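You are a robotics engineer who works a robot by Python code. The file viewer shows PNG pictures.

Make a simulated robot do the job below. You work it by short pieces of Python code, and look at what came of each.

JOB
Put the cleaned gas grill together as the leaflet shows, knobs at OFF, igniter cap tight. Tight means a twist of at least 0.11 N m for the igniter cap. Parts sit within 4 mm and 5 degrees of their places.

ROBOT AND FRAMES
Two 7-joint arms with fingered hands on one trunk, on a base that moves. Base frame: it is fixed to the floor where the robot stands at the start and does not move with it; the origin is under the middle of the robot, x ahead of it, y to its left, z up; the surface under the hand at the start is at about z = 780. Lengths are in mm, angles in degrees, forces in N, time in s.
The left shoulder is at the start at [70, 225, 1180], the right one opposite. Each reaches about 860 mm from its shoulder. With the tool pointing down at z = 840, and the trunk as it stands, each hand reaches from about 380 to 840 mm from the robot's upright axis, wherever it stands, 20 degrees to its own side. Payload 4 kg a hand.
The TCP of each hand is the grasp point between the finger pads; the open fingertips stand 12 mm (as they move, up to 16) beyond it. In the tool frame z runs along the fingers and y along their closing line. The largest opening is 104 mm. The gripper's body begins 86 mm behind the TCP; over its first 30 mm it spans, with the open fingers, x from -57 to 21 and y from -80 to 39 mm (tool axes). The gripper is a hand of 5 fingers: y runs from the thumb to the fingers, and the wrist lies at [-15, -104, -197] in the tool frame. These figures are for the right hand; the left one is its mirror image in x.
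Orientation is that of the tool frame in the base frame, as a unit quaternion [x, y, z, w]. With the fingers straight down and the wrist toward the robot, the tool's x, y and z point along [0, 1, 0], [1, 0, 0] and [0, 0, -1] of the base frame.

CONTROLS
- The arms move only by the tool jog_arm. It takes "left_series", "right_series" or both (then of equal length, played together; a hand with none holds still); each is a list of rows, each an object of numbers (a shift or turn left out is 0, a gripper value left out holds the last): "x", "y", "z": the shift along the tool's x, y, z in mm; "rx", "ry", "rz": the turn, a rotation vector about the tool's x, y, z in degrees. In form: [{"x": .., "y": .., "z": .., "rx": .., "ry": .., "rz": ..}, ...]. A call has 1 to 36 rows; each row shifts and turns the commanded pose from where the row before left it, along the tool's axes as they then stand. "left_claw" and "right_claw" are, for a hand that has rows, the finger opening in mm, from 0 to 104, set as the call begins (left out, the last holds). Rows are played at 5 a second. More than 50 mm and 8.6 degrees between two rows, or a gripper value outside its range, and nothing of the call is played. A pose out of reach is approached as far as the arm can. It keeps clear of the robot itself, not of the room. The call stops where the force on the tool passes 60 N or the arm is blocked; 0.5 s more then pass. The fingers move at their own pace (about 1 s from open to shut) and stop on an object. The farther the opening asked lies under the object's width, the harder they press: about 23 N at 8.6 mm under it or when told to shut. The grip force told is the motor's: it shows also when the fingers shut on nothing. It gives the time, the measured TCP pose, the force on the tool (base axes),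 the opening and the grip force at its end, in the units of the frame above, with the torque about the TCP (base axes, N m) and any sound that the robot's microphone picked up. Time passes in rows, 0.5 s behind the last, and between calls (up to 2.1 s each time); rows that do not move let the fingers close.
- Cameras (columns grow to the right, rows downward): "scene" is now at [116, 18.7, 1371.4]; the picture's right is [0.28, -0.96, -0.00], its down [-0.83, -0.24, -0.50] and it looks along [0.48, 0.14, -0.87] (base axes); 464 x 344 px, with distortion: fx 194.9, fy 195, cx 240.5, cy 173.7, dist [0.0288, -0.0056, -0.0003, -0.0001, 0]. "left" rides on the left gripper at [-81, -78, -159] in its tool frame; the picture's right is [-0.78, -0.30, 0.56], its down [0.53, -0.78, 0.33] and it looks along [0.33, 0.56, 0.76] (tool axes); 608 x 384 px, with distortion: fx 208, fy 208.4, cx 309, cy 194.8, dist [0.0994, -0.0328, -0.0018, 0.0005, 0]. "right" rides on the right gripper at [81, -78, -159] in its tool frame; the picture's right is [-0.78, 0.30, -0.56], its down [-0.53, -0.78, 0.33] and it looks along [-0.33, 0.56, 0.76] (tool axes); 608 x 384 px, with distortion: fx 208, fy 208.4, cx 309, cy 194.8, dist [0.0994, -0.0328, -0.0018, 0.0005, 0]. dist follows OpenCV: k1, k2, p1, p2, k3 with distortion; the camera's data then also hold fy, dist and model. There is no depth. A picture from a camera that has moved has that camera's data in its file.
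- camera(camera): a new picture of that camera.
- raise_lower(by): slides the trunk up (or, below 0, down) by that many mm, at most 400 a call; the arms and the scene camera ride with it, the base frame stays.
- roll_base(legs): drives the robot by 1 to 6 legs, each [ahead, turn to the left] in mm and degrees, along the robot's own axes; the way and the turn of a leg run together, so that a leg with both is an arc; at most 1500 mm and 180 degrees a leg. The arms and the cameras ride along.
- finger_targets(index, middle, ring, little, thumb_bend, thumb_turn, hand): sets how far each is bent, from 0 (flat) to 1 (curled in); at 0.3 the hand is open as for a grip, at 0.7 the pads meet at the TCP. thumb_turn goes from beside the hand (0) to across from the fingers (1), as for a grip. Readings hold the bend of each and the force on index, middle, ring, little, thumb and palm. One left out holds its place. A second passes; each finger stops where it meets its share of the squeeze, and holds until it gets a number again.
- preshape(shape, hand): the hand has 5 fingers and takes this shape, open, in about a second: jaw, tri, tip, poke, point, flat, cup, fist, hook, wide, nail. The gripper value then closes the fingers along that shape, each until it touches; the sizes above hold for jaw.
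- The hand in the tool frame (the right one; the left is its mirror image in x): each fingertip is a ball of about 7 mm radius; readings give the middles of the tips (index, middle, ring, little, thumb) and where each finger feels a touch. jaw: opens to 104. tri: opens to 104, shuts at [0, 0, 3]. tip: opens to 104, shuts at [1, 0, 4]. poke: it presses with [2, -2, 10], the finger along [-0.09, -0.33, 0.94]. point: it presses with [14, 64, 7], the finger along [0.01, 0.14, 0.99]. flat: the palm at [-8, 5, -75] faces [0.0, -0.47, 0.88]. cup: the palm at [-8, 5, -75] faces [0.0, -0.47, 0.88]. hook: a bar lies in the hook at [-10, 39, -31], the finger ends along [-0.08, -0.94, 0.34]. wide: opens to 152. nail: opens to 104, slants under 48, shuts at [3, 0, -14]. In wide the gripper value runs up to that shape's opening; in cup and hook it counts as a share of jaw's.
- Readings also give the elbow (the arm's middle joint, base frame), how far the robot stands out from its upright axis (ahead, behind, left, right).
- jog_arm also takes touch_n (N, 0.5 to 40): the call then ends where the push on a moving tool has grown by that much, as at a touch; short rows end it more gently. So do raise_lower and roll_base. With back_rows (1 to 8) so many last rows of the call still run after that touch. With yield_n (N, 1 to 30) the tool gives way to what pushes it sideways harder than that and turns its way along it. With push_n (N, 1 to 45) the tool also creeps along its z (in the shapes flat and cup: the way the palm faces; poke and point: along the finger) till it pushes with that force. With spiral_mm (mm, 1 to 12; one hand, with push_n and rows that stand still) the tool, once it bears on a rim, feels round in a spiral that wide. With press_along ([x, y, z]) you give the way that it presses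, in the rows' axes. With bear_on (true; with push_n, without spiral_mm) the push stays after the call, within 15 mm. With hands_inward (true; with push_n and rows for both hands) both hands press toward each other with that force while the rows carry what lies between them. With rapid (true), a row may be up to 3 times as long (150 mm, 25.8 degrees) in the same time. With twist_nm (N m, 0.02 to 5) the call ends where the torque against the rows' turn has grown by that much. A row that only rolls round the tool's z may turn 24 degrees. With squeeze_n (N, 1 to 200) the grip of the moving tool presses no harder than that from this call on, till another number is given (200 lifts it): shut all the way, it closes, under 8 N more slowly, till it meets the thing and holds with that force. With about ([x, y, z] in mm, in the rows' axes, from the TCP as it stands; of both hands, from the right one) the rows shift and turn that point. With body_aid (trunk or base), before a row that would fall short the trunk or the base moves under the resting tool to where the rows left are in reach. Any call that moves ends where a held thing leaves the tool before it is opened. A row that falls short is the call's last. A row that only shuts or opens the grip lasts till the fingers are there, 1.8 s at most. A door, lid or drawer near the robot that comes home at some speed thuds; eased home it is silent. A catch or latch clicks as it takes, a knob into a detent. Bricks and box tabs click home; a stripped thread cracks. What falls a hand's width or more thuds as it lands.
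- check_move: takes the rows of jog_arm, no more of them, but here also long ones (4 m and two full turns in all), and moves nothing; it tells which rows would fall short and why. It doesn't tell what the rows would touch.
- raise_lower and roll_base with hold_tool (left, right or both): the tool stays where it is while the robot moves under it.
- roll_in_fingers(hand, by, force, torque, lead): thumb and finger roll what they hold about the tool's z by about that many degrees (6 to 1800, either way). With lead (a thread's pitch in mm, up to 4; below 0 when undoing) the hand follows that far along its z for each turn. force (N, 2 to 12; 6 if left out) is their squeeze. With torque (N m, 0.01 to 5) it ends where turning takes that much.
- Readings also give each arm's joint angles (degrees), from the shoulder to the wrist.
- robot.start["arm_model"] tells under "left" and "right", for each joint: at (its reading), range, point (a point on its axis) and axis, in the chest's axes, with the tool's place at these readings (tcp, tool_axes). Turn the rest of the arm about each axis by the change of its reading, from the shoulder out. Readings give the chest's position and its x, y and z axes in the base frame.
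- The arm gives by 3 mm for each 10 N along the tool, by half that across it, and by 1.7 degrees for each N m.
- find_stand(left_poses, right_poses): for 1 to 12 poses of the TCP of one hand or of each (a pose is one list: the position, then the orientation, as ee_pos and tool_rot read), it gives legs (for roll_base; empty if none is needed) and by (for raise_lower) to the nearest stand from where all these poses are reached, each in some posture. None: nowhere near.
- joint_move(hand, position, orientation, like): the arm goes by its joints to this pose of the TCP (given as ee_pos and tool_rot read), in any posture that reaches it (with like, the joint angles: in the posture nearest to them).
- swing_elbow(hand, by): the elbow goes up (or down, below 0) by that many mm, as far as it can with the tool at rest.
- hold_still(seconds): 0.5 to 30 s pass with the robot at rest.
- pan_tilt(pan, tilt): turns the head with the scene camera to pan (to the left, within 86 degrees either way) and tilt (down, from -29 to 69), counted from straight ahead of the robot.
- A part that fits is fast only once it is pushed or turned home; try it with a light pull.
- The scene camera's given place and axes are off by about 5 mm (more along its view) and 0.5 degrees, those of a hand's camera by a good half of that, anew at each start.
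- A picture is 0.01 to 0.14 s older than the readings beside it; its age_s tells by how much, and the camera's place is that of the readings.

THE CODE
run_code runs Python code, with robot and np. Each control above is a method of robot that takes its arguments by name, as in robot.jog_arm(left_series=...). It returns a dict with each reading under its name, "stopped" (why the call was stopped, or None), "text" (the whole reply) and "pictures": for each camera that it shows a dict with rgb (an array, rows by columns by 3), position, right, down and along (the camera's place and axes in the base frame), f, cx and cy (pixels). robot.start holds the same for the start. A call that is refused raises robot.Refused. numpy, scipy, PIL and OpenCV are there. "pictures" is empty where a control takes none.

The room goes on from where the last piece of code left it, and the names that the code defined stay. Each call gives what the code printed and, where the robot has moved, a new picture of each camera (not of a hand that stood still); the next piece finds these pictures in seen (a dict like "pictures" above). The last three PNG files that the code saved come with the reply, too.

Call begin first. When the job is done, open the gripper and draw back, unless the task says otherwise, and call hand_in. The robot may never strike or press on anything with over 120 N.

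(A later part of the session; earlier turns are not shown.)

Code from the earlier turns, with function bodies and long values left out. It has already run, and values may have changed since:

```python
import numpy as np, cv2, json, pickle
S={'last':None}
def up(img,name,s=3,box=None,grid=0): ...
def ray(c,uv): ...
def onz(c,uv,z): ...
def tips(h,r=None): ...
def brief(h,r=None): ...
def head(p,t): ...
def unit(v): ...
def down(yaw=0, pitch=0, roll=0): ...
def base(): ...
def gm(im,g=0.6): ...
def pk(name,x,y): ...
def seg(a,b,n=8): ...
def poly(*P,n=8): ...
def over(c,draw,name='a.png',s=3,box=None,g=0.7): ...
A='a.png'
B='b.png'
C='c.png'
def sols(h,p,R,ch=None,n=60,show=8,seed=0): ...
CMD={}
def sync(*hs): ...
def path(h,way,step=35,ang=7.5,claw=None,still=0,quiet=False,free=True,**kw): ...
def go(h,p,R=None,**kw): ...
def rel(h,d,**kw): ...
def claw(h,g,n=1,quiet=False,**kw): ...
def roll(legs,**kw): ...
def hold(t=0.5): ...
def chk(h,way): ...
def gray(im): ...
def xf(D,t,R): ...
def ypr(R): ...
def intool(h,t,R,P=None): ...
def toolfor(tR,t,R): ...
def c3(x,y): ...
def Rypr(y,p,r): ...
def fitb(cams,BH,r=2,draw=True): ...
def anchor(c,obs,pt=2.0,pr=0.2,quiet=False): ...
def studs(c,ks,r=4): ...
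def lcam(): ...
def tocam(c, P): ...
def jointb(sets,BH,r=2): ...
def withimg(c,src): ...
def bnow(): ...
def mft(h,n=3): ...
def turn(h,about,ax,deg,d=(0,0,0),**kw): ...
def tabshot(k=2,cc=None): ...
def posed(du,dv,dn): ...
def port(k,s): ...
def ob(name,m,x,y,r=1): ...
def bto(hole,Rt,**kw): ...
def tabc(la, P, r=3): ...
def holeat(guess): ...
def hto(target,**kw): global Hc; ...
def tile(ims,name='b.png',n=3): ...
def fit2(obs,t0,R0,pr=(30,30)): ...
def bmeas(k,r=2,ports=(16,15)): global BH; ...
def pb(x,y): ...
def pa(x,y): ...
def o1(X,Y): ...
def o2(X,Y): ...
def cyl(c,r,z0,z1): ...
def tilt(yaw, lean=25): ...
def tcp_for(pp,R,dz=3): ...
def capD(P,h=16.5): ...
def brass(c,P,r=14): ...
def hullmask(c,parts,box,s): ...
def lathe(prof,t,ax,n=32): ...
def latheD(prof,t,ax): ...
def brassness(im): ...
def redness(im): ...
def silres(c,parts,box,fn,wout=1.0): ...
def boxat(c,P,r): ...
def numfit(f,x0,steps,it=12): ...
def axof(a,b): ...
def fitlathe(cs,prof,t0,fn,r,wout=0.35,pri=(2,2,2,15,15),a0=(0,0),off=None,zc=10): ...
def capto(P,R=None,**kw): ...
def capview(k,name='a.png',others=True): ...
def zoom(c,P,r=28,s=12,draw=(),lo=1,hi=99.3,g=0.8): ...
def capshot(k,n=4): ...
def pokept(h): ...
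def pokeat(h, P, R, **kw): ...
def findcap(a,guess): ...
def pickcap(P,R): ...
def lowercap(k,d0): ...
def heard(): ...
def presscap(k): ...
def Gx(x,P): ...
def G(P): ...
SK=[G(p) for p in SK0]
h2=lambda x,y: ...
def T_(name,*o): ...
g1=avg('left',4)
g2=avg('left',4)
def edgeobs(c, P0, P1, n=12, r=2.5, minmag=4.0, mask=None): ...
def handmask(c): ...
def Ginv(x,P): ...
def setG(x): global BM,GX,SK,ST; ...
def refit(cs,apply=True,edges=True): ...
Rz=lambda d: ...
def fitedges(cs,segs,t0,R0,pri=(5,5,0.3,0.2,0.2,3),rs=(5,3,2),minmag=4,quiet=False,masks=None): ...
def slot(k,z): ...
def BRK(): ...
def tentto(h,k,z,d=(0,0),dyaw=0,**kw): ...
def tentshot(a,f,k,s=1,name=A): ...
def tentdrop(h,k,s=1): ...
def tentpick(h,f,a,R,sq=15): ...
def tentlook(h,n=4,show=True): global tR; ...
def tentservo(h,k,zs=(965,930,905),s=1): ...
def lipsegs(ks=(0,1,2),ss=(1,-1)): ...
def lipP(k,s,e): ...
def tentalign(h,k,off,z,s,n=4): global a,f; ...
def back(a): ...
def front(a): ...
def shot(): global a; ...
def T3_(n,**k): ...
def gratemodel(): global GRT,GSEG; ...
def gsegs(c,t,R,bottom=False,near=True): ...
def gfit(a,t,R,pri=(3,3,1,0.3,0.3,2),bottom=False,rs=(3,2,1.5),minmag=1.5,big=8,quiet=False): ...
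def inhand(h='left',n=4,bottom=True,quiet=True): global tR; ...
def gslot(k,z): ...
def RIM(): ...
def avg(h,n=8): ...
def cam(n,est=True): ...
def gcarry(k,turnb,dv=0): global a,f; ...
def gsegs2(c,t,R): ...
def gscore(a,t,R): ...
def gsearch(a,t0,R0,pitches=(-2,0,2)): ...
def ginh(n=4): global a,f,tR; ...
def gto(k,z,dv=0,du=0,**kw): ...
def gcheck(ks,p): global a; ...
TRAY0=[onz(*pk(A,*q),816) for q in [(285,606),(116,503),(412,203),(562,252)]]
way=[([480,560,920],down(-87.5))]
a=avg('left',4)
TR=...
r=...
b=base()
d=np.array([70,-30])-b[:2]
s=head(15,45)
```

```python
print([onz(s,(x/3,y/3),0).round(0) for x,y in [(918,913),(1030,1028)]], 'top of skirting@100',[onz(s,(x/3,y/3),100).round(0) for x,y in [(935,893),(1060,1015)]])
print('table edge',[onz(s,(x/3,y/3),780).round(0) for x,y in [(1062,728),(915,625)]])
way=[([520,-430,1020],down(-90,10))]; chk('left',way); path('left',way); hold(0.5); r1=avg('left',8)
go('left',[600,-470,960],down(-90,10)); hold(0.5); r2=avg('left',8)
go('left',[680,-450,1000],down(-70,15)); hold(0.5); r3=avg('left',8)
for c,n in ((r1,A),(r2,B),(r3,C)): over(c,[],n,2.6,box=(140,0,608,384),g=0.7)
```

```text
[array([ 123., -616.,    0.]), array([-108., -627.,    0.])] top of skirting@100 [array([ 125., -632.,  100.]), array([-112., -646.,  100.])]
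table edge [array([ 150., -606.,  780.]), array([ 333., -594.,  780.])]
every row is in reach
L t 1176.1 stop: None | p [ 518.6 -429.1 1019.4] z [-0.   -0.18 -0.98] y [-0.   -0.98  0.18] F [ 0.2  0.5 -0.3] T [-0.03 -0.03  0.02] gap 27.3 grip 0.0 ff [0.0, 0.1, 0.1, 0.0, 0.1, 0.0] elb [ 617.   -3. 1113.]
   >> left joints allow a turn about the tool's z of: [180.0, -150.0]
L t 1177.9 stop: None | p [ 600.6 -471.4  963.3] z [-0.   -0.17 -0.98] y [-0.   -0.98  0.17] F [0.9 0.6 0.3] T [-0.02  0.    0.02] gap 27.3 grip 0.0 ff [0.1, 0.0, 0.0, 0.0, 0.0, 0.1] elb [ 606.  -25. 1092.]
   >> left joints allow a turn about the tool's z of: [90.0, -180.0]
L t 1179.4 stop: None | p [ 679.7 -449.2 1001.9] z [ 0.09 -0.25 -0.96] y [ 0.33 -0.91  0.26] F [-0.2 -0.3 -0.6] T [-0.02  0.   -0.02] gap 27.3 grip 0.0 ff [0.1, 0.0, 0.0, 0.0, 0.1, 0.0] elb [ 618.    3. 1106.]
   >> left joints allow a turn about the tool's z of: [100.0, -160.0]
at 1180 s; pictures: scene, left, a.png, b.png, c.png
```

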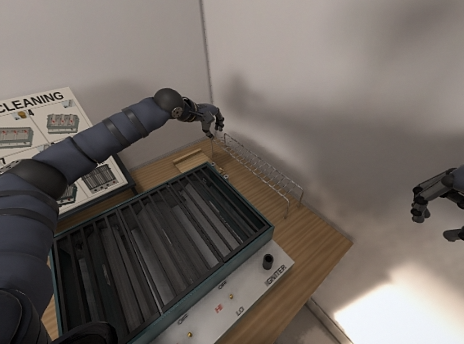

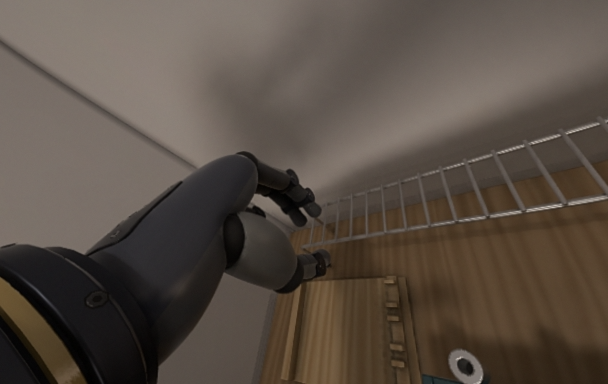

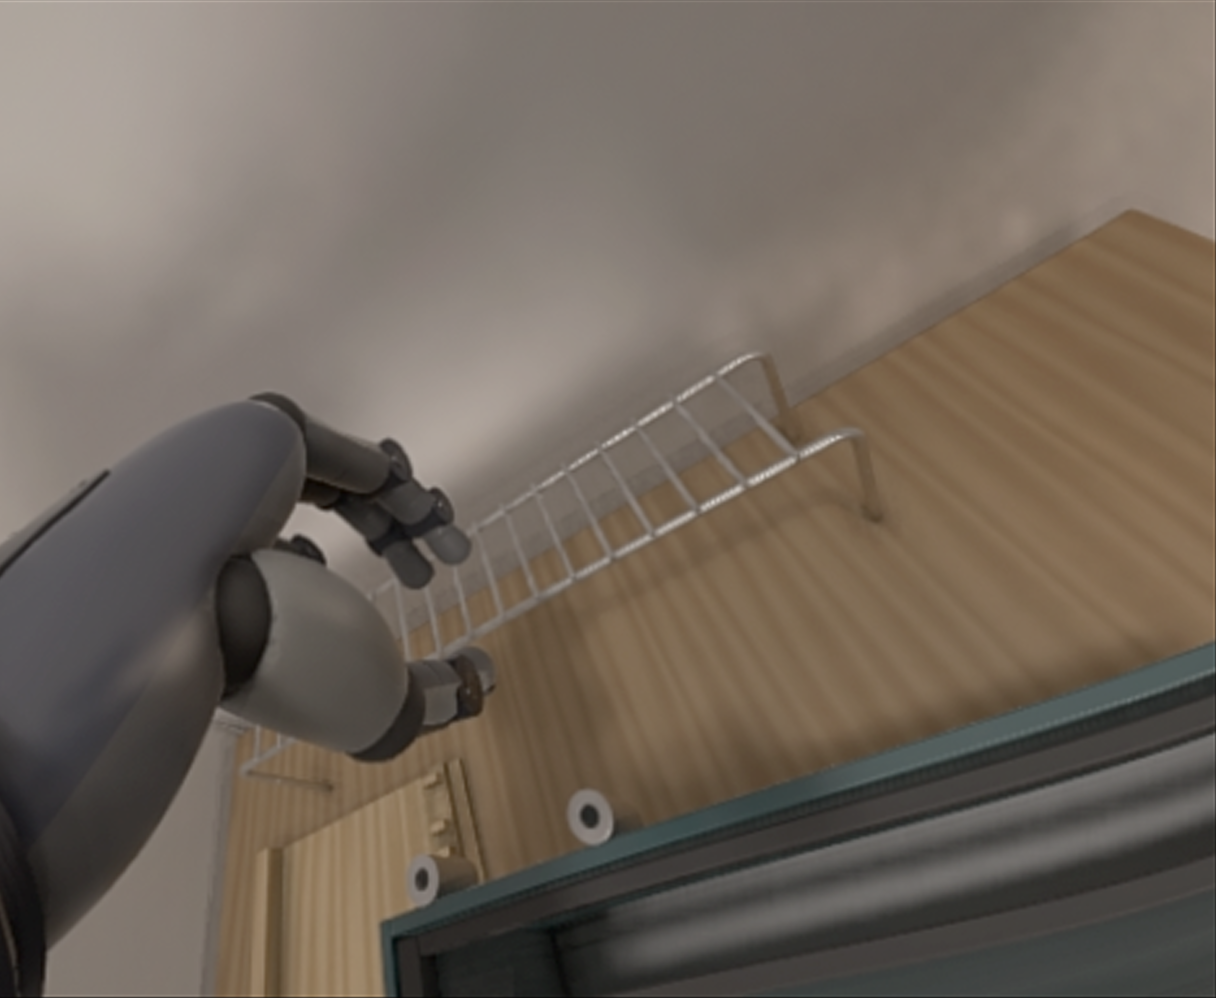

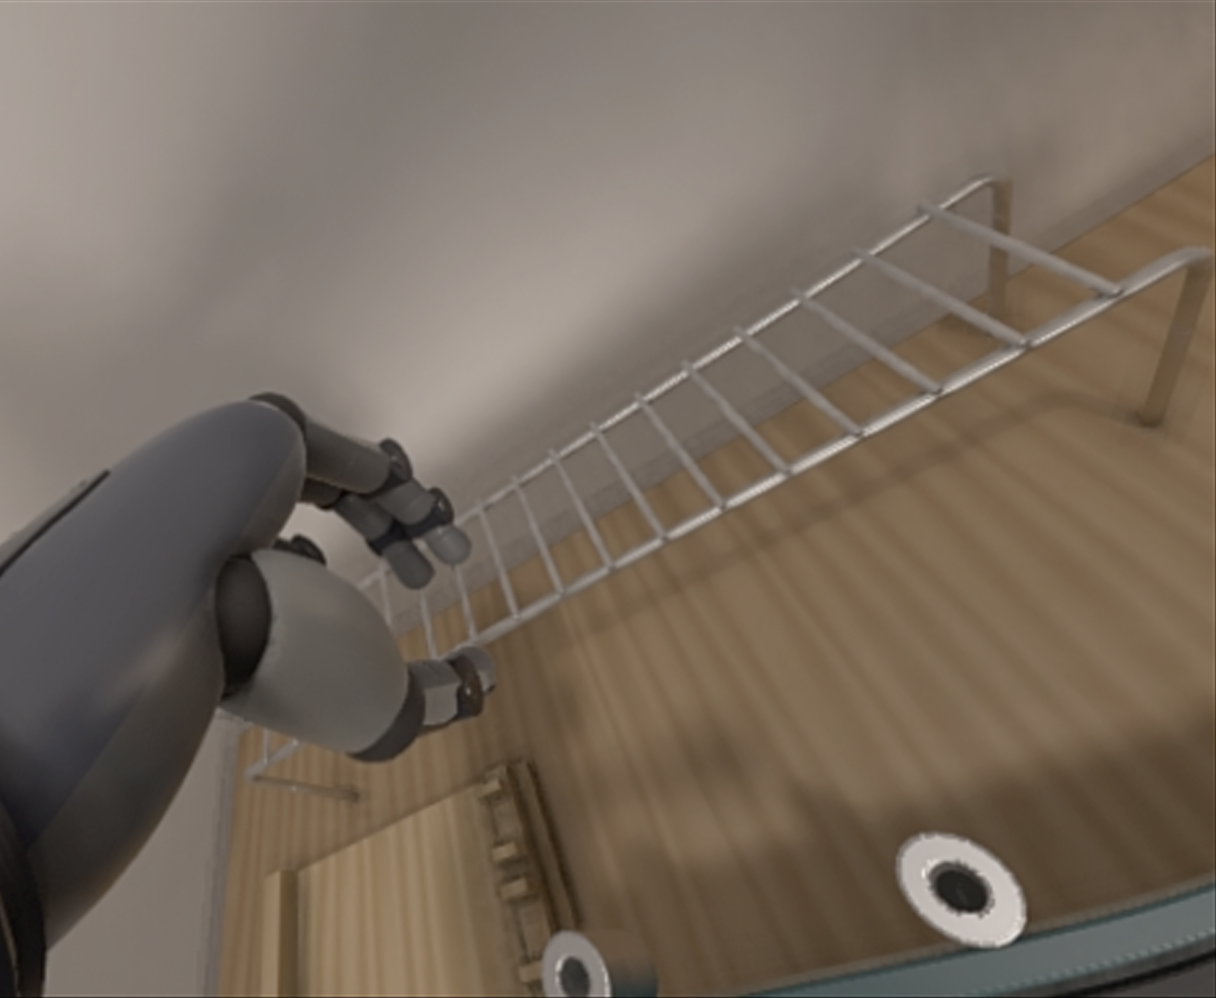

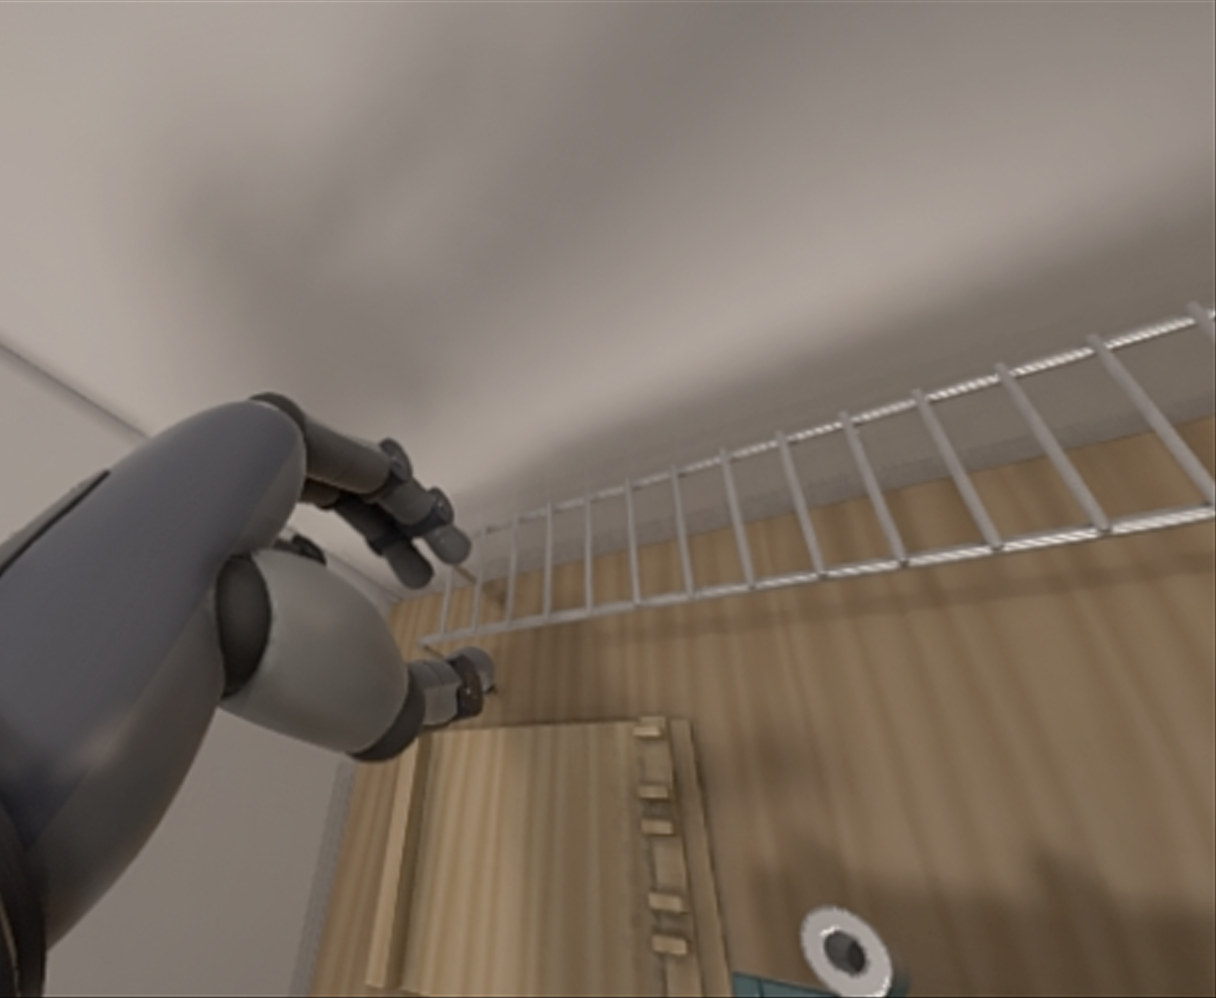

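```python
T3_('FL foot',a=(872,516),b=(1150,421)); T3_('FR foot',a=(795,438),b=(997,318)); T3_('FL top',a=(858,433),b=(1203,255)); T3_('FR top',a=(765,355),b=(1003,178))
T3_('BL foot',a=(332,787),b=(358,797)); T3_('BL top',a=(243,770),b=(248,775),c=(421,641))
T3_('w1 l',a=(796,455),b=(1120,291)); T3_('w1 r',a=(718,376),b=(920,206)); T3_('w2 l',a=(747,484),b=(1028,345)); T3_('w3 l',a=(700,510),b=(941,391))
for n,q in ((A,(872,516)),(B,(1150,421)),(A,(795,438)),(B,(997,318)),(A,(332,787)),(B,(358,797))): print(onz(*pk(n,*q),781).round(1))
print([onz(*pk(B,*q),881).round(1)[:2].tolist() for q in [(1120,291),(1028,345),(941,391),(861,433),(790,472),(724,506),(666,538),(612,567),(562,592),(517,616),(474,637)]])
print([onz(*pk(C,*q),881).round(1)[:2].tolist() for q in [(1106,529),(997,547),(905,562),(823,575),(753,586),(692,595),(638,604),(590,611),(547,618),(508,625),(473,631),(443,636)]])
T3_('sock1',a=(590,817),b=(961,888)); T3_('sock3',a=(422,879),b=(573,974),c=(845,951)); print(SK[1],SK[3])
tile([zoom(r2,pk(B,961,888)[1],(32,26),9),zoom(r2,pk(B,1150,400)[1],(32,26),9),zoom(r2,pk(B,1130,290)[1],(32,26),9),zoom(r2,pk(B,960,200)[1],(32,26),9)],'d.png',2)
```

```text
FL foot [ 359.6 -499.   790.1] [0.7, 1.1]
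FR foot [ 359.4 -568.2  798.6] [1.3, 1.8]
FL top [ 357.  -500.2  875.5] [0.3, 0.4]
FR top [ 357.7 -572.8  876.2] [0.2, 0.3]
BL foot [ 782.1 -489.6  809.5] [0.2, 0.3]
BL top [ 804.9 -502.4  878.4] [0.3, 0.6, 0.7]
w1 l [ 384.4 -497.1  887.7] [0.4, 0.6]
w1 r [ 383.  -575.7  882.7] [1.7, 2.5]
w2 l [ 408.1 -497.6  885.3] [0.3, 0.5]
w3 l [ 432.5 -497.7  885.2] [0.1, 0.2]
[ 357.4 -504.4  781. ]
[ 355.3 -501.7  781. ]
[ 355.6 -577.4  781. ]
[ 349.3 -582.6  781. ]
[ 810.1 -503.3  781. ]
[ 808.3 -501.3  781. ]
[[380.2, -500.7], [405.9, -499.7], [430.8, -500.1], [456.0, -500.4], [481.2, -500.1], [506.7, -500.6], [531.9, -500.4], [557.5, -500.5], [582.9, -501.7], [608.0, -502.2], [633.5, -503.8]]
[[506.7, -502.0], [532.1, -502.1], [556.8, -502.0], [582.3, -502.0], [607.5, -502.0], [632.7, -502.4], [658.1, -502.3], [683.6, -502.8], [709.2, -502.9], [734.9, -502.8], [760.2, -502.8], [784.0, -503.1]]
sock1 [ 519.5 -372.4  954.2] [0.0, 0.1]
sock3 [ 594.6 -375.1  952. ] [0.7, 0.6, 1.3]
[ 521.83 -372.78  952.3 ] [ 596.12 -374.27  952.3 ]
at 1180 s; pictures: d.png
```

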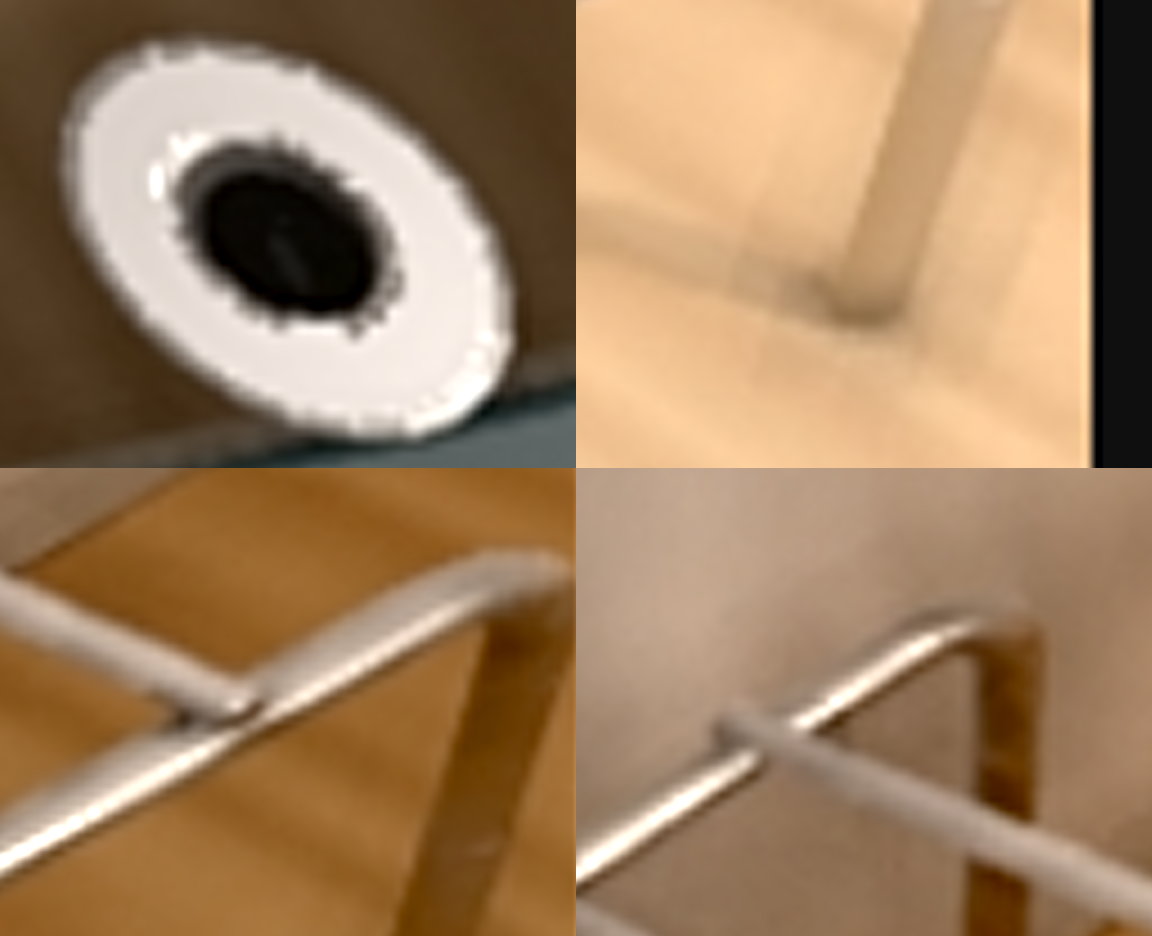

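```python
obs=[pk(C,20,349),pk(C,130,427),(g2,h2(500,22)),(g2,h2(600,152)),(s,(603/3,10/3)),(s,(643/3,380/3)),(g1,h2(20,125)),(g1,h2(400,318))]
M=[];y=[]
for c,uv in obs:
    o,d=ray(c,uv); n=unit([-d[1],d[0]]); M.append(n); y.append(n@o[:2])
x=np.linalg.lstsq(np.array(M),np.array(y),rcond=None)[0]; print('corner',x,(np.array(M)@x-y).round(1))
print('table edge',[onz(*pk(B,*q),780).round(1) for q in [(1210,158),(800,400),(420,622)]], onz(*pk(A,1132,210),780))
RL,RWD,RH=227,37.2,98
RACK=[poly([-RL,w*RWD,0],[-RL,w*RWD,RH],[RL,w*RWD,RH],[RL,w*RWD,0],n=16) for w in(1,-1)]+[seg([25.25*k,-RWD,RH+4],[25.25*k,RWD,RH+4],4) for k in range(-8,9)]
RK=(np.array([582.5,-538.9,780]),Rz(-0.2))
over(r2,xf(RACK,*RK),A,2.6,box=(140,0,608,384),g=0.7)
sols('left',[582.5,-538.5,873],down(-90,0),show=2)
```

```text
corner [ 976.54 -632.99] [ 4.1 -0.9 -0.1  3.3 -0.8 -2.3  1.1 -4.5]
table edge [array([ 244.4, -599.8,  780. ]), array([ 433.1, -601.1,  780. ]), array([ 730. , -603.4,  780. ])] [ 155.76 -599.77  780.  ]
  q [ 79.  28. -91.  61.  85. -43.  -1.] m 51.0 elb [ 574. -129. 1123.] wr [ 597. -434. 1070.]
  q [ 72.  27. -75.  61.  74. -51.  -3.] m 50.0 elb [ 566. -125. 1088.] wr [ 597. -434. 1070.]
at 1180 s; pictures: a.png
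```

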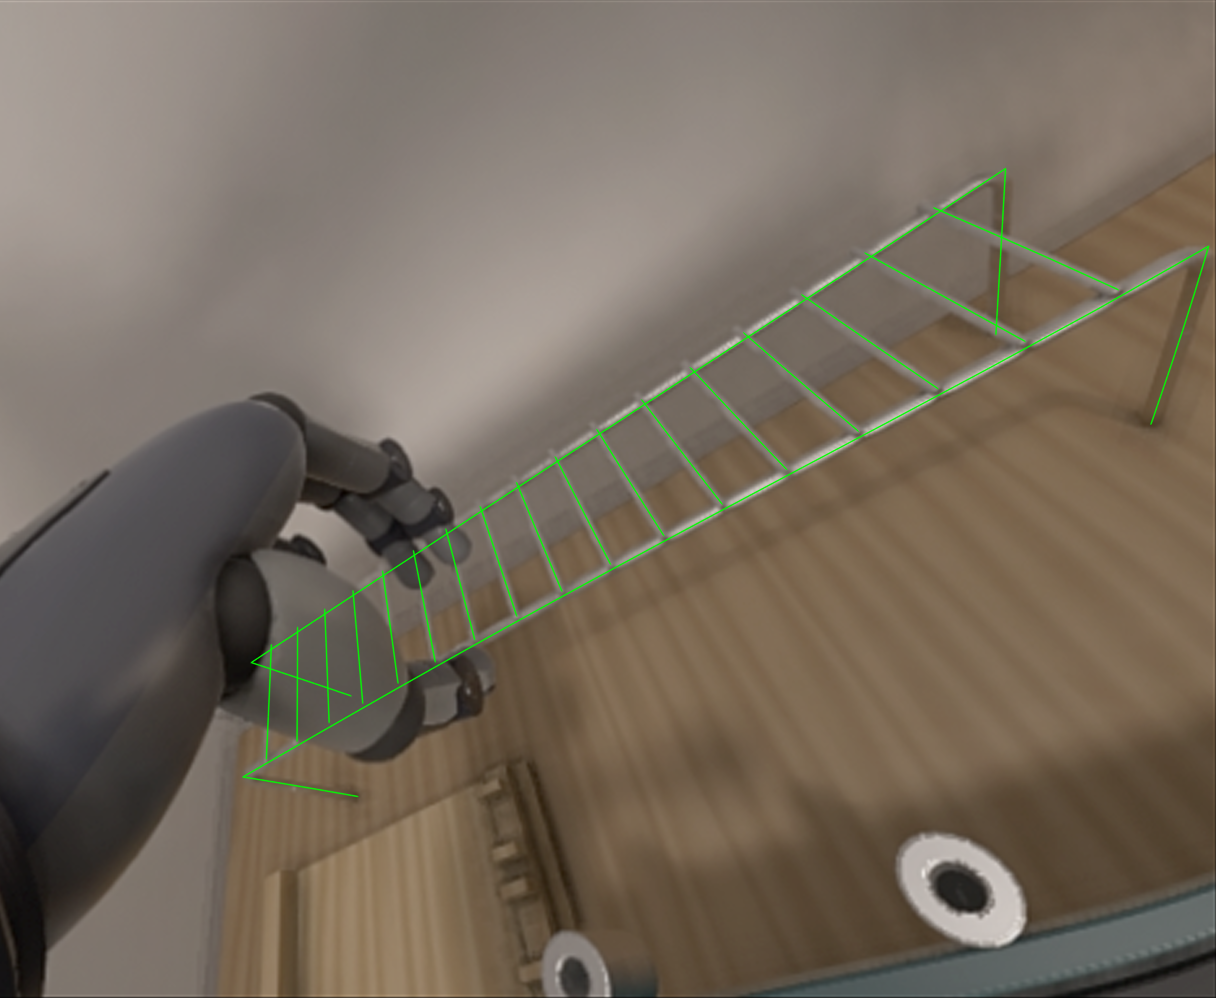

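```python
print(RK, len(RACK), RACK[:8], SK)
cs=cam('scene'); cl=cam('left'); cr=cam('right')
up(cs,A,2.5); up(cl,B,2); up(cr,C,2)
```

```text
(array([ 582.5, -538.9,  780. ]), array([[ 1.,  0.,  0.],
       [-0.,  1., -0.],
       [-0.,  0.,  1.]])) 19 [array([[-227.  ,   37.2 ,    0.  ],
       [-227.  ,   37.2 ,    6.53],
       [-227.  ,   37.2 ,   13.07],
       [-227.  ,   37.2 ,   19.6 ],
       [-227.  ,   37.2 ,   26.13],
       [-227.  ,   37.2 ,   32.67],
       [-227.  ,   37.2 ,   39.2 ],
       [-227.  ,   37.2 ,   45.73],
       [-227.  ,   37.2 ,   52.27],
       [-227.  ,   37.2 ,   58.8 ],
       [-227.  ,   37.2 ,   65.33],
       [-227.  ,   37.2 ,   71.87],
       [-227.  ,   37.2 ,   78.4 ],
       [-227.  ,   37.2 ,   84.93],
       [-227.  ,   37.2 ,   91.47],
       [-227.  ,   37.2 ,   98.  ],
       [-227.  ,   37.2 ,   98.  ],
       [-196.73,   37.2 ,   98.  ],
       [-166.47,   37.2 ,   98.  ],
       [-136.2 ,   37.2 ,   98.  ],
       [-105.93,   37.2 ,   98.  ],
       [ -75.67,   37.2 ,   98.  ],
       [ -45.4 ,   37.2 ,   98.  ],
       [ -15.13,   37.2 ,   98.  ],
       [  15.13,   37.2 ,   98.  ],
       [  45.4 ,   37.2 ,   98.  ],
       [  75.67,   37.2 ,   98.  ],
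       [ 105.93,   37.2 ,   98.  ],
       [ 136.2 ,   37.2 ,   98.  ],
       [ 166.47,   37.2 ,   98.  ],
       [ 196.73,   37.2 ,   98.  ],
       [ 227.  ,   37.2 ,   98.  ],
       [ 227.  ,   37.2 ,   98.  ],
       [ 227.  ,   37.2 ,   91.47],
       [ 227.  ,   37.2 ,   84.93],
       [ 227.  ,   37.2 ,   78.4 ],
       [ 227.  ,   37.2 ,   71.87],
       [ 227.  ,   37.2 ,   65.33],
       [ 227.  ,   37.2 ,   58.8 ],
       [ 227.  ,   37.2 ,   52.27],
       [ 227.  ,   37.2 ,   45.73],
       [ 227.  ,   37.2 ,   39.2 ],
       [ 227.  ,   37.2 ,   32.67],
       [ 227.  ,   37.2 ,   26.13],
       [ 227.  ,   37.2 ,   19.6 ],
       [ 227.  ,   37.2 ,   13.07],
       [ 227.  ,   37.2 ,    6.53],
       [ 227.  ,   37.2 ,    0.  ]]), array([[-227.  ,  -37.2 ,    0.  ],
       [-227.  ,  -37.2 ,    6.53],
       [-227.  ,  -37.2 ,   13.07],
       [-227.  ,  -37.2 ,   19.6 ],
       [-227.  ,  -37.2 ,   26.13],
       [-227.  ,  -37.2 ,   32.67],
       [-227.  ,  -37.2 ,   39.2 ],
       [-227.  ,  -37.2 ,   45.73],
       [-227.  ,  -37.2 ,   52.27],
       [-227.  ,  -37.2 ,   58.8 ],
       [-227.  ,  -37.2 ,   65.33],
       [-227.  ,  -37.2 ,   71.87],
       [-227.  ,  -37.2 ,   78.4 ],
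       [-227.  ,  -37.2 ,   84.93],
       [-227.  ,  -37.2 ,   91.47],
       [-227.  ,  -37.2 ,   98.  ],
       [-227.  ,  -37.2 ,   98.  ],
       [-196.73,  -37.2 ,   98.  ],
       [-166.47,  -37.2 ,   98.  ],
       [-136.2 ,  -37.2 ,   98.  ],
       [-105.93,  -37.2 ,   98.  ],
       [ -75.67,  -37.2 ,   98.  ],
       [ -45.4 ,  -37.2 ,   98.  ],
       [ -15.13,  -37.2 ,   98.  ],
       [  15.13,  -37.2 ,   98.  ],
       [  45.4 ,  -37.2 ,   98.  ],
       [  75.67,  -37.2 ,   98.  ],
       [ 105.93,  -37.2 ,   98.  ],
       [ 136.2 ,  -37.2 ,   98.  ],
       [ 166.47,  -37.2 ,   98.  ],
       [ 196.73,  -37.2 ,   98.  ],
       [ 227.  ,  -37.2 ,   98.  ],
       [ 227.  ,  -37.2 ,   98.  ],
       [ 227.  ,  -37.2 ,   91.47],
       [ 227.  ,  -37.2 ,   84.93],
       [ 227.  ,  -37.2 ,   78.4 ],
       [ 227.  ,  -37.2 ,   71.87],
       [ 227.  ,  -37.2 ,   65.33],
       [ 227.  ,  -37.2 ,   58.8 ],
       [ 227.  ,  -37.2 ,   52.27],
       [ 227.  ,  -37.2 ,   45.73],
       [ 227.  ,  -37.2 ,   39.2 ],
       [ 227.  ,  -37.2 ,   32.67],
       [ 227.  ,  -37.2 ,   26.13],
       [ 227.  ,  -37.2 ,   19.6 ],
       [ 227.  ,  -37.2 ,   13.07],
       [ 227.  ,  -37.2 ,    6.53],
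       [ 227.  ,  -37.2 ,    0.  ]]), array([[-202. ,  -37.2,  102. ],
       [-202. ,  -12.4,  102. ],
       [-202. ,   12.4,  102. ],
       [-202. ,   37.2,  102. ]]), array([[-176.75,  -37.2 ,  102.  ],
       [-176.75,  -12.4 ,  102.  ],
       [-176.75,   12.4 ,  102.  ],
       [-176.75,   37.2 ,  102.  ]]), array([[-151.5,  -37.2,  102. ],
       [-151.5,  -12.4,  102. ],
       [-151.5,   12.4,  102. ],
       [-151.5,   37.2,  102. ]]), array([[-126.25,  -37.2 ,  102.  ],
       [-126.25,  -12.4 ,  102.  ],
       [-126.25,   12.4 ,  102.  ],
       [-126.25,   37.2 ,  102.  ]]), array([[-101. ,  -37.2,  102. ],
       [-101. ,  -12.4,  102. ],
       [-101. ,   12.4,  102. ],
       [-101. ,   37.2,  102. ]]), array([[-75.75, -37.2 , 102.  ],
       [-75.75, -12.4 , 102.  ],
       [-75.75,  12.4 , 102.  ],
       [-75.75,  37.2 , 102.  ]])] [array([530.94,  81.13, 952.3 ]), array([ 521.83, -372.78,  952.3 ]), array([605.23,  79.64, 952.3 ]), array([ 596.12, -374.27,  952.3 ])]
at 1180 s; pictures: a.png, b.png, c.png
```

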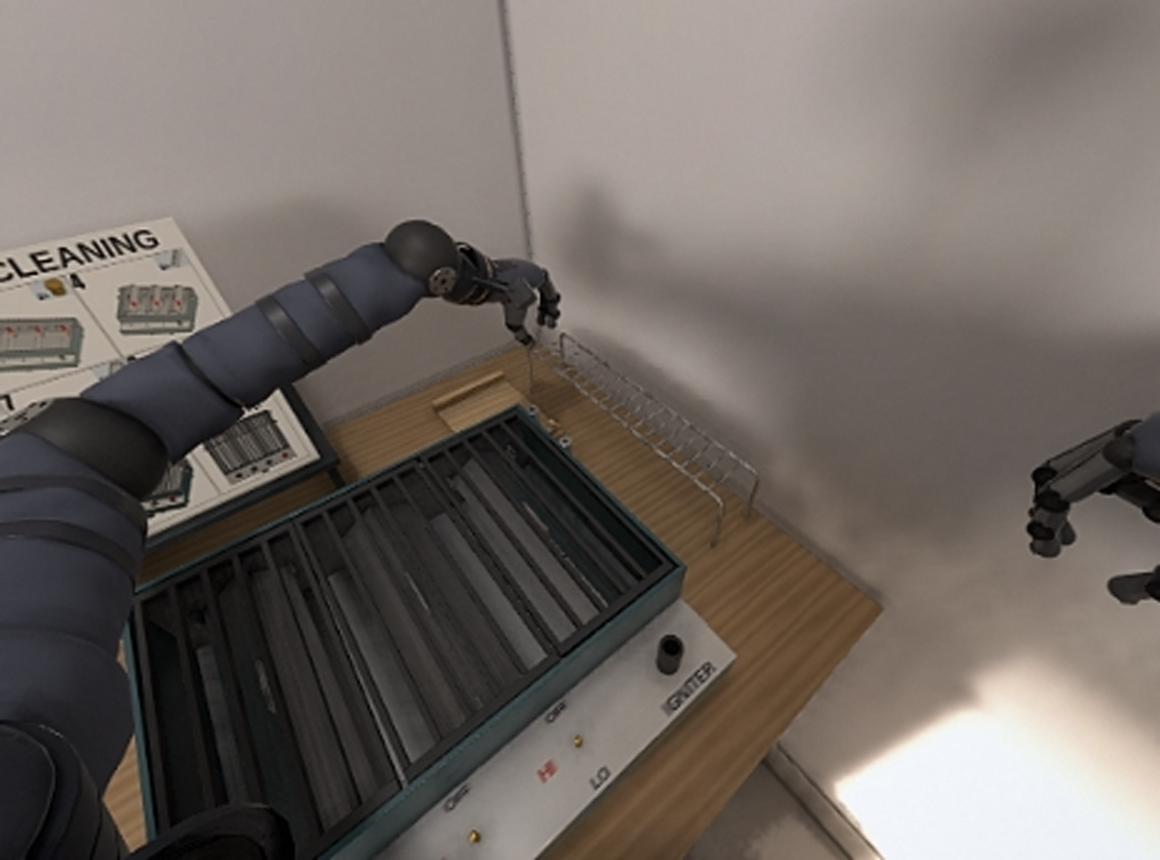

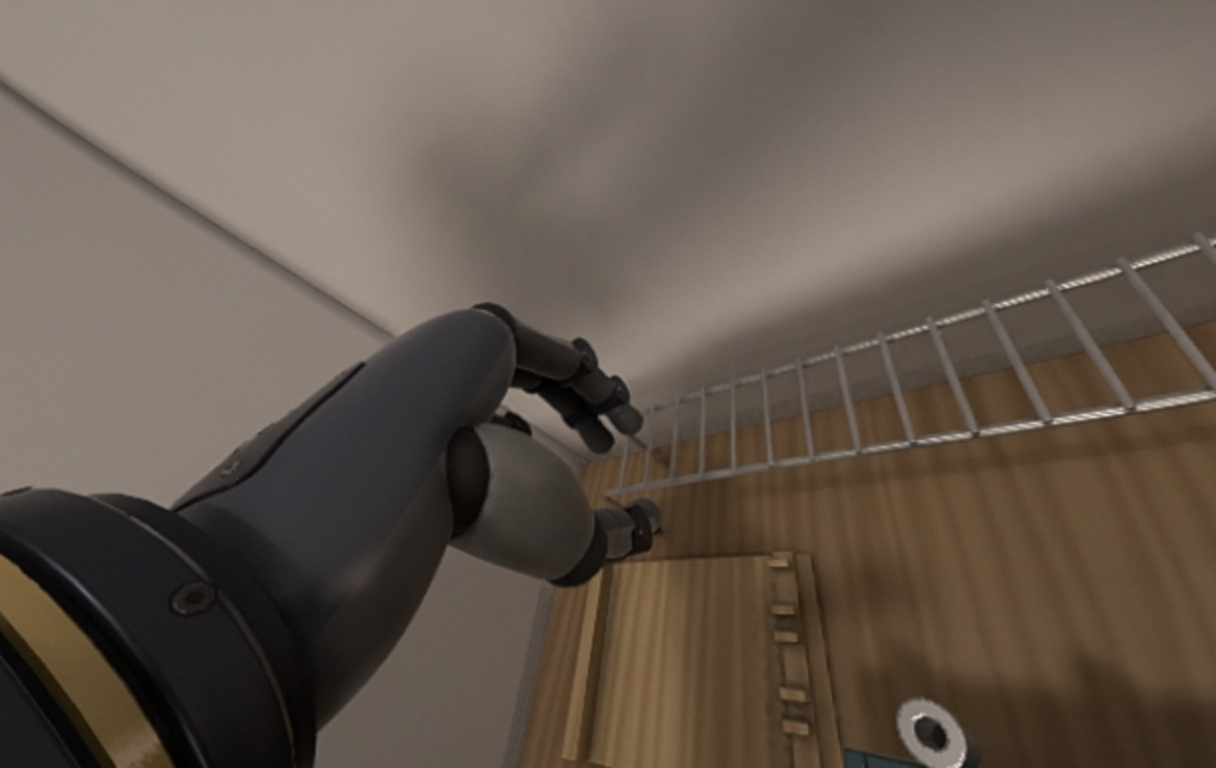

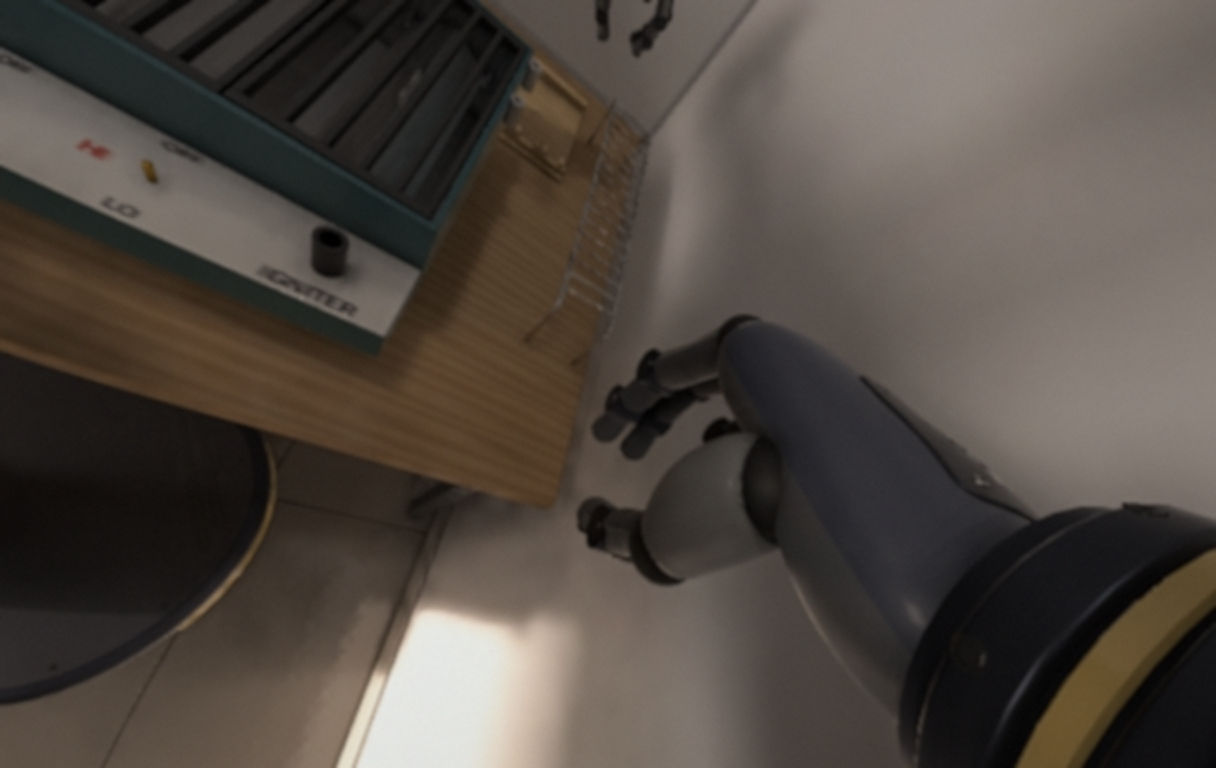

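```python
sync()
claw('left',92,squeeze_n=14,quiet=True)
chk('left',[(np.array([600,-510,980.]),down(-88)),(np.array([582.5,-536,925.]),down(-90.2)),(np.array([582.5,-538.5,873.]),down(-90.2))])
go('left',[590,-515,975],down(-90.2),step=25)
r=go('left',[582.5,-538.5,920],down(-90.2),step=15,touch_n=4)
hold(0.5)
c=avg('left',4); print(tips('left').round(1), S['last']['left_fingertips'])
over(c,xf(RACK,*RK),A,2.2); up(gm(c),B,2.2)
cr=cam('right'); over(cr,[],C,5,box=(220,0,400,200))
```

```text
every row is in reach
L t 1182.4 stop: None | p [ 590.7 -515.4  971.2] z [ 0.  0. -1.] y [-0. -1. -0.] F [-0.2 -0.8  0.9] T [ 0.04 -0.01 -0.02] gap 93.5 grip 0.0 ff [0.0, 0.0, 0.0, 0.0, 0.0, 0.1] elb [ 585. -107. 1113.]
   >> left joints allow a turn about the tool's z of: [50.0, -130.0]
L t 1185.3 stop: None | p [ 584.3 -540.2  915.1] z [ 0.  0. -1.] y [-0. -1. -0.] F [ 0.2 -0.6 -0.5] T [-0.    0.04 -0.01] gap 93.6 grip 0.0 ff [0.0, 0.0, 0.0, 0.0, 0.0, 0.0] elb [ 570. -128. 1092.]
   >> left joints allow a turn about the tool's z of: [40.0, -110.0]
[[ 574.9 -593.6  911.4]
 [ 593.  -592.8  911.5]
 [ 608.6 -534.   969.9]
 [ 620.2 -531.6  976.8]
 [ 584.3 -486.   911.7]] [[-9.0, 53.4, 3.8], [9.1, 52.5, 3.7], [24.4, -6.5, -54.6], [36.0, -8.9, -61.5], [-0.1, -54.2, 3.7]]
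at 1186 s; pictures: scene, left, a.png, b.png, c.png
```

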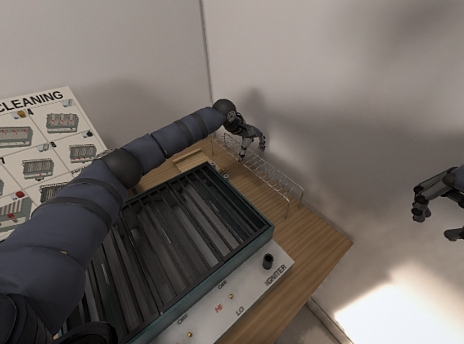

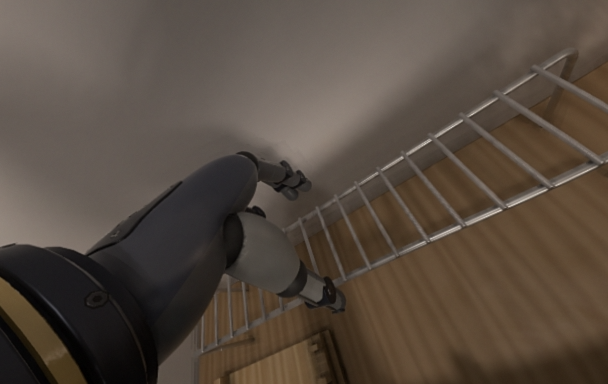

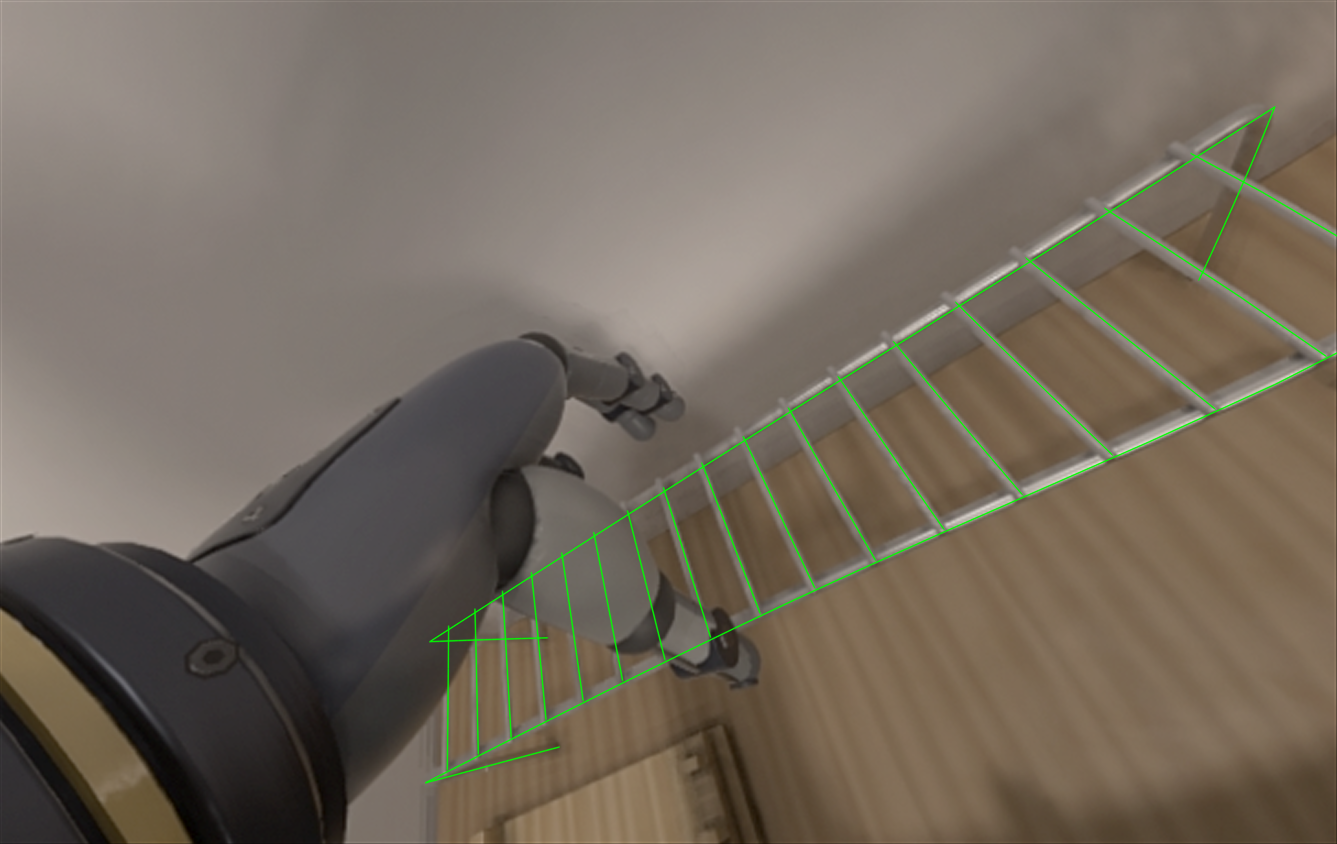

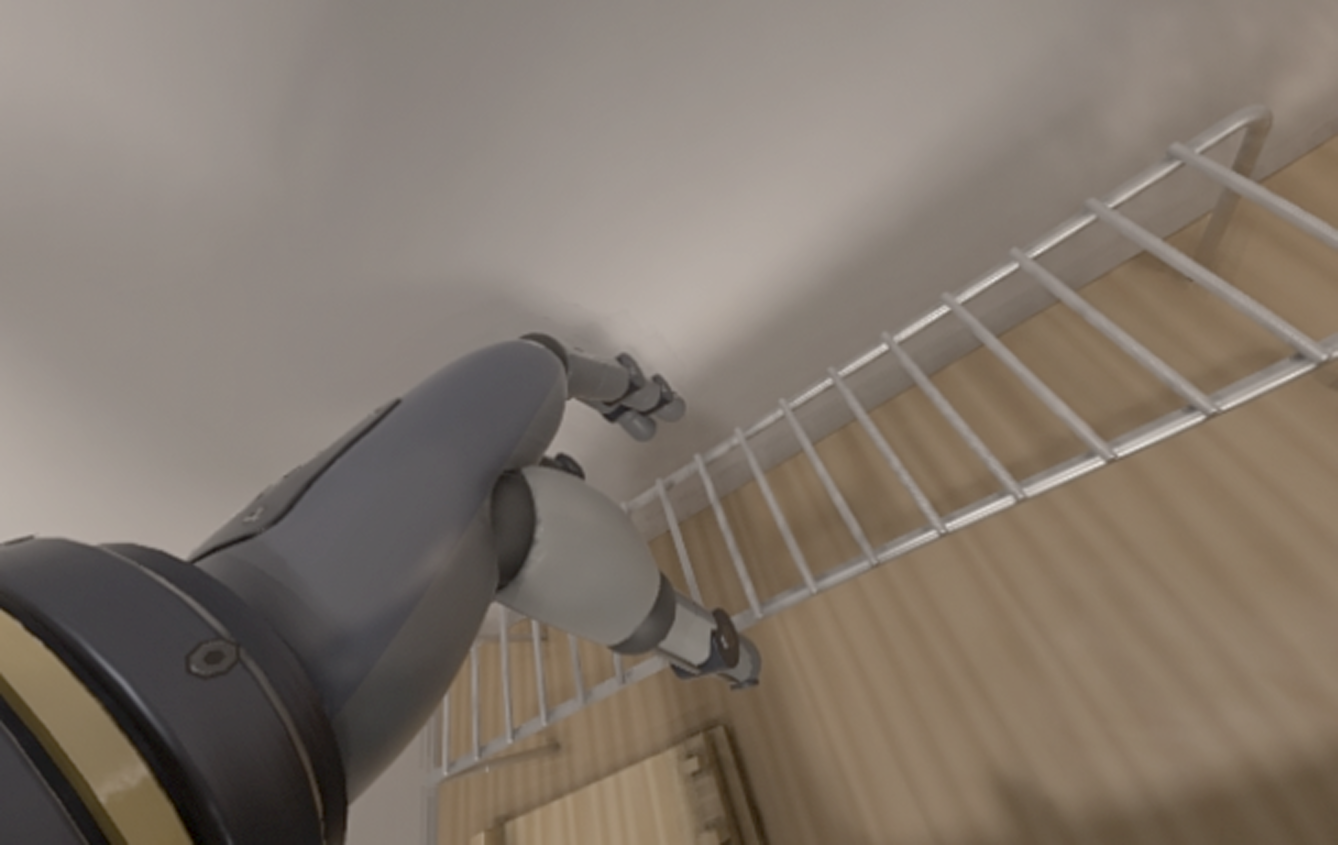

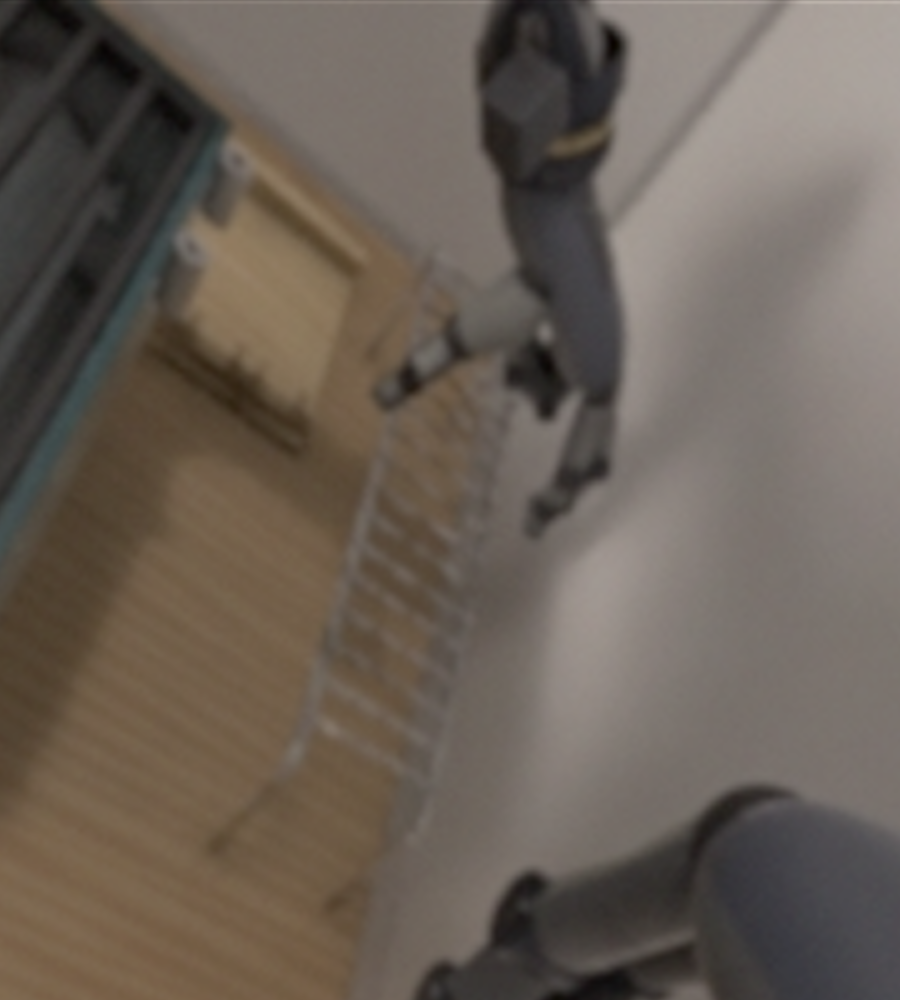

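```python
print(CMD['left'][0], c['tool'][0])
r=go('left',[582.0,-538.3,893],down(-90.2),step=10,touch_n=2.5)
r=go('left',[582.0,-538.3,876],down(-90.2),step=5,touch_n=2)
hold(0.5); brief('left')
c=avg('left',4); print(c['tool'][0],tips('left').round(1))
over(c,xf(RACK,*RK),A,2.2); up(gm(c),B,6,box=(240,130,420,340))
cr=cam('right'); over(cr,[],C,7,box=(260,20,380,170))
```

```text
[ 582.85 -538.83  919.02] [ 583.2  -540.39  916.27]
L t 1187.4 stop: None | p [ 583.1 -539.7  891.9] z [ 0.  0. -1.] y [-0. -1. -0.] F [-0.2 -0.3 -1.2] T [ 0.01 -0.02  0.01] gap 93.6 grip 0.1 ff [0.0, 0.0, 0.1, 0.0, 0.1, 0.1] elb [ 567. -127. 1082.]
   >> left joints allow a turn about the tool's z of: [40.0, -110.0]
L t 1188.8 stop: None | p [ 582.5 -538.7  875.3] z [ 0.  0. -1.] y [-0. -1. -0.] F [0.7 0.  0. ] T [-0.01 -0.02  0.  ] gap 93.5 grip 0.0 ff [0.1, 0.0, 0.1, 0.0, 0.0, 0.0] elb [ 564. -125. 1073.]
   >> left joints allow a turn about the tool's z of: [40.0, -110.0]
L t 1189.3 stop: None | p [ 582.9 -538.5  875.3] z [ 0.  0. -1.] y [-0. -1. -0.] F [-0.5  0.6 -0.4] T [ 0.02  0.02 -0.01] gap 93.5 grip 0.1 ff [0.0, 0.0, 0.1, 0.0, 0.0, 0.0] elb [ 564. -125. 1073.]
   >> left_mean force: [0.21, 0.5, -0.03] | right_mean force: [0.12, 0.76, -0.17]
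[ 582.3  -538.15  875.32] [[ 573.6 -591.9  871.4]
 [ 591.7 -591.1  871.5]
 [ 607.3 -532.2  929.9]
 [ 618.9 -529.9  936.8]
 [ 583.  -484.3  871.7]]
at 1189 s; pictures: scene, left, a.png, b.png, c.png
```

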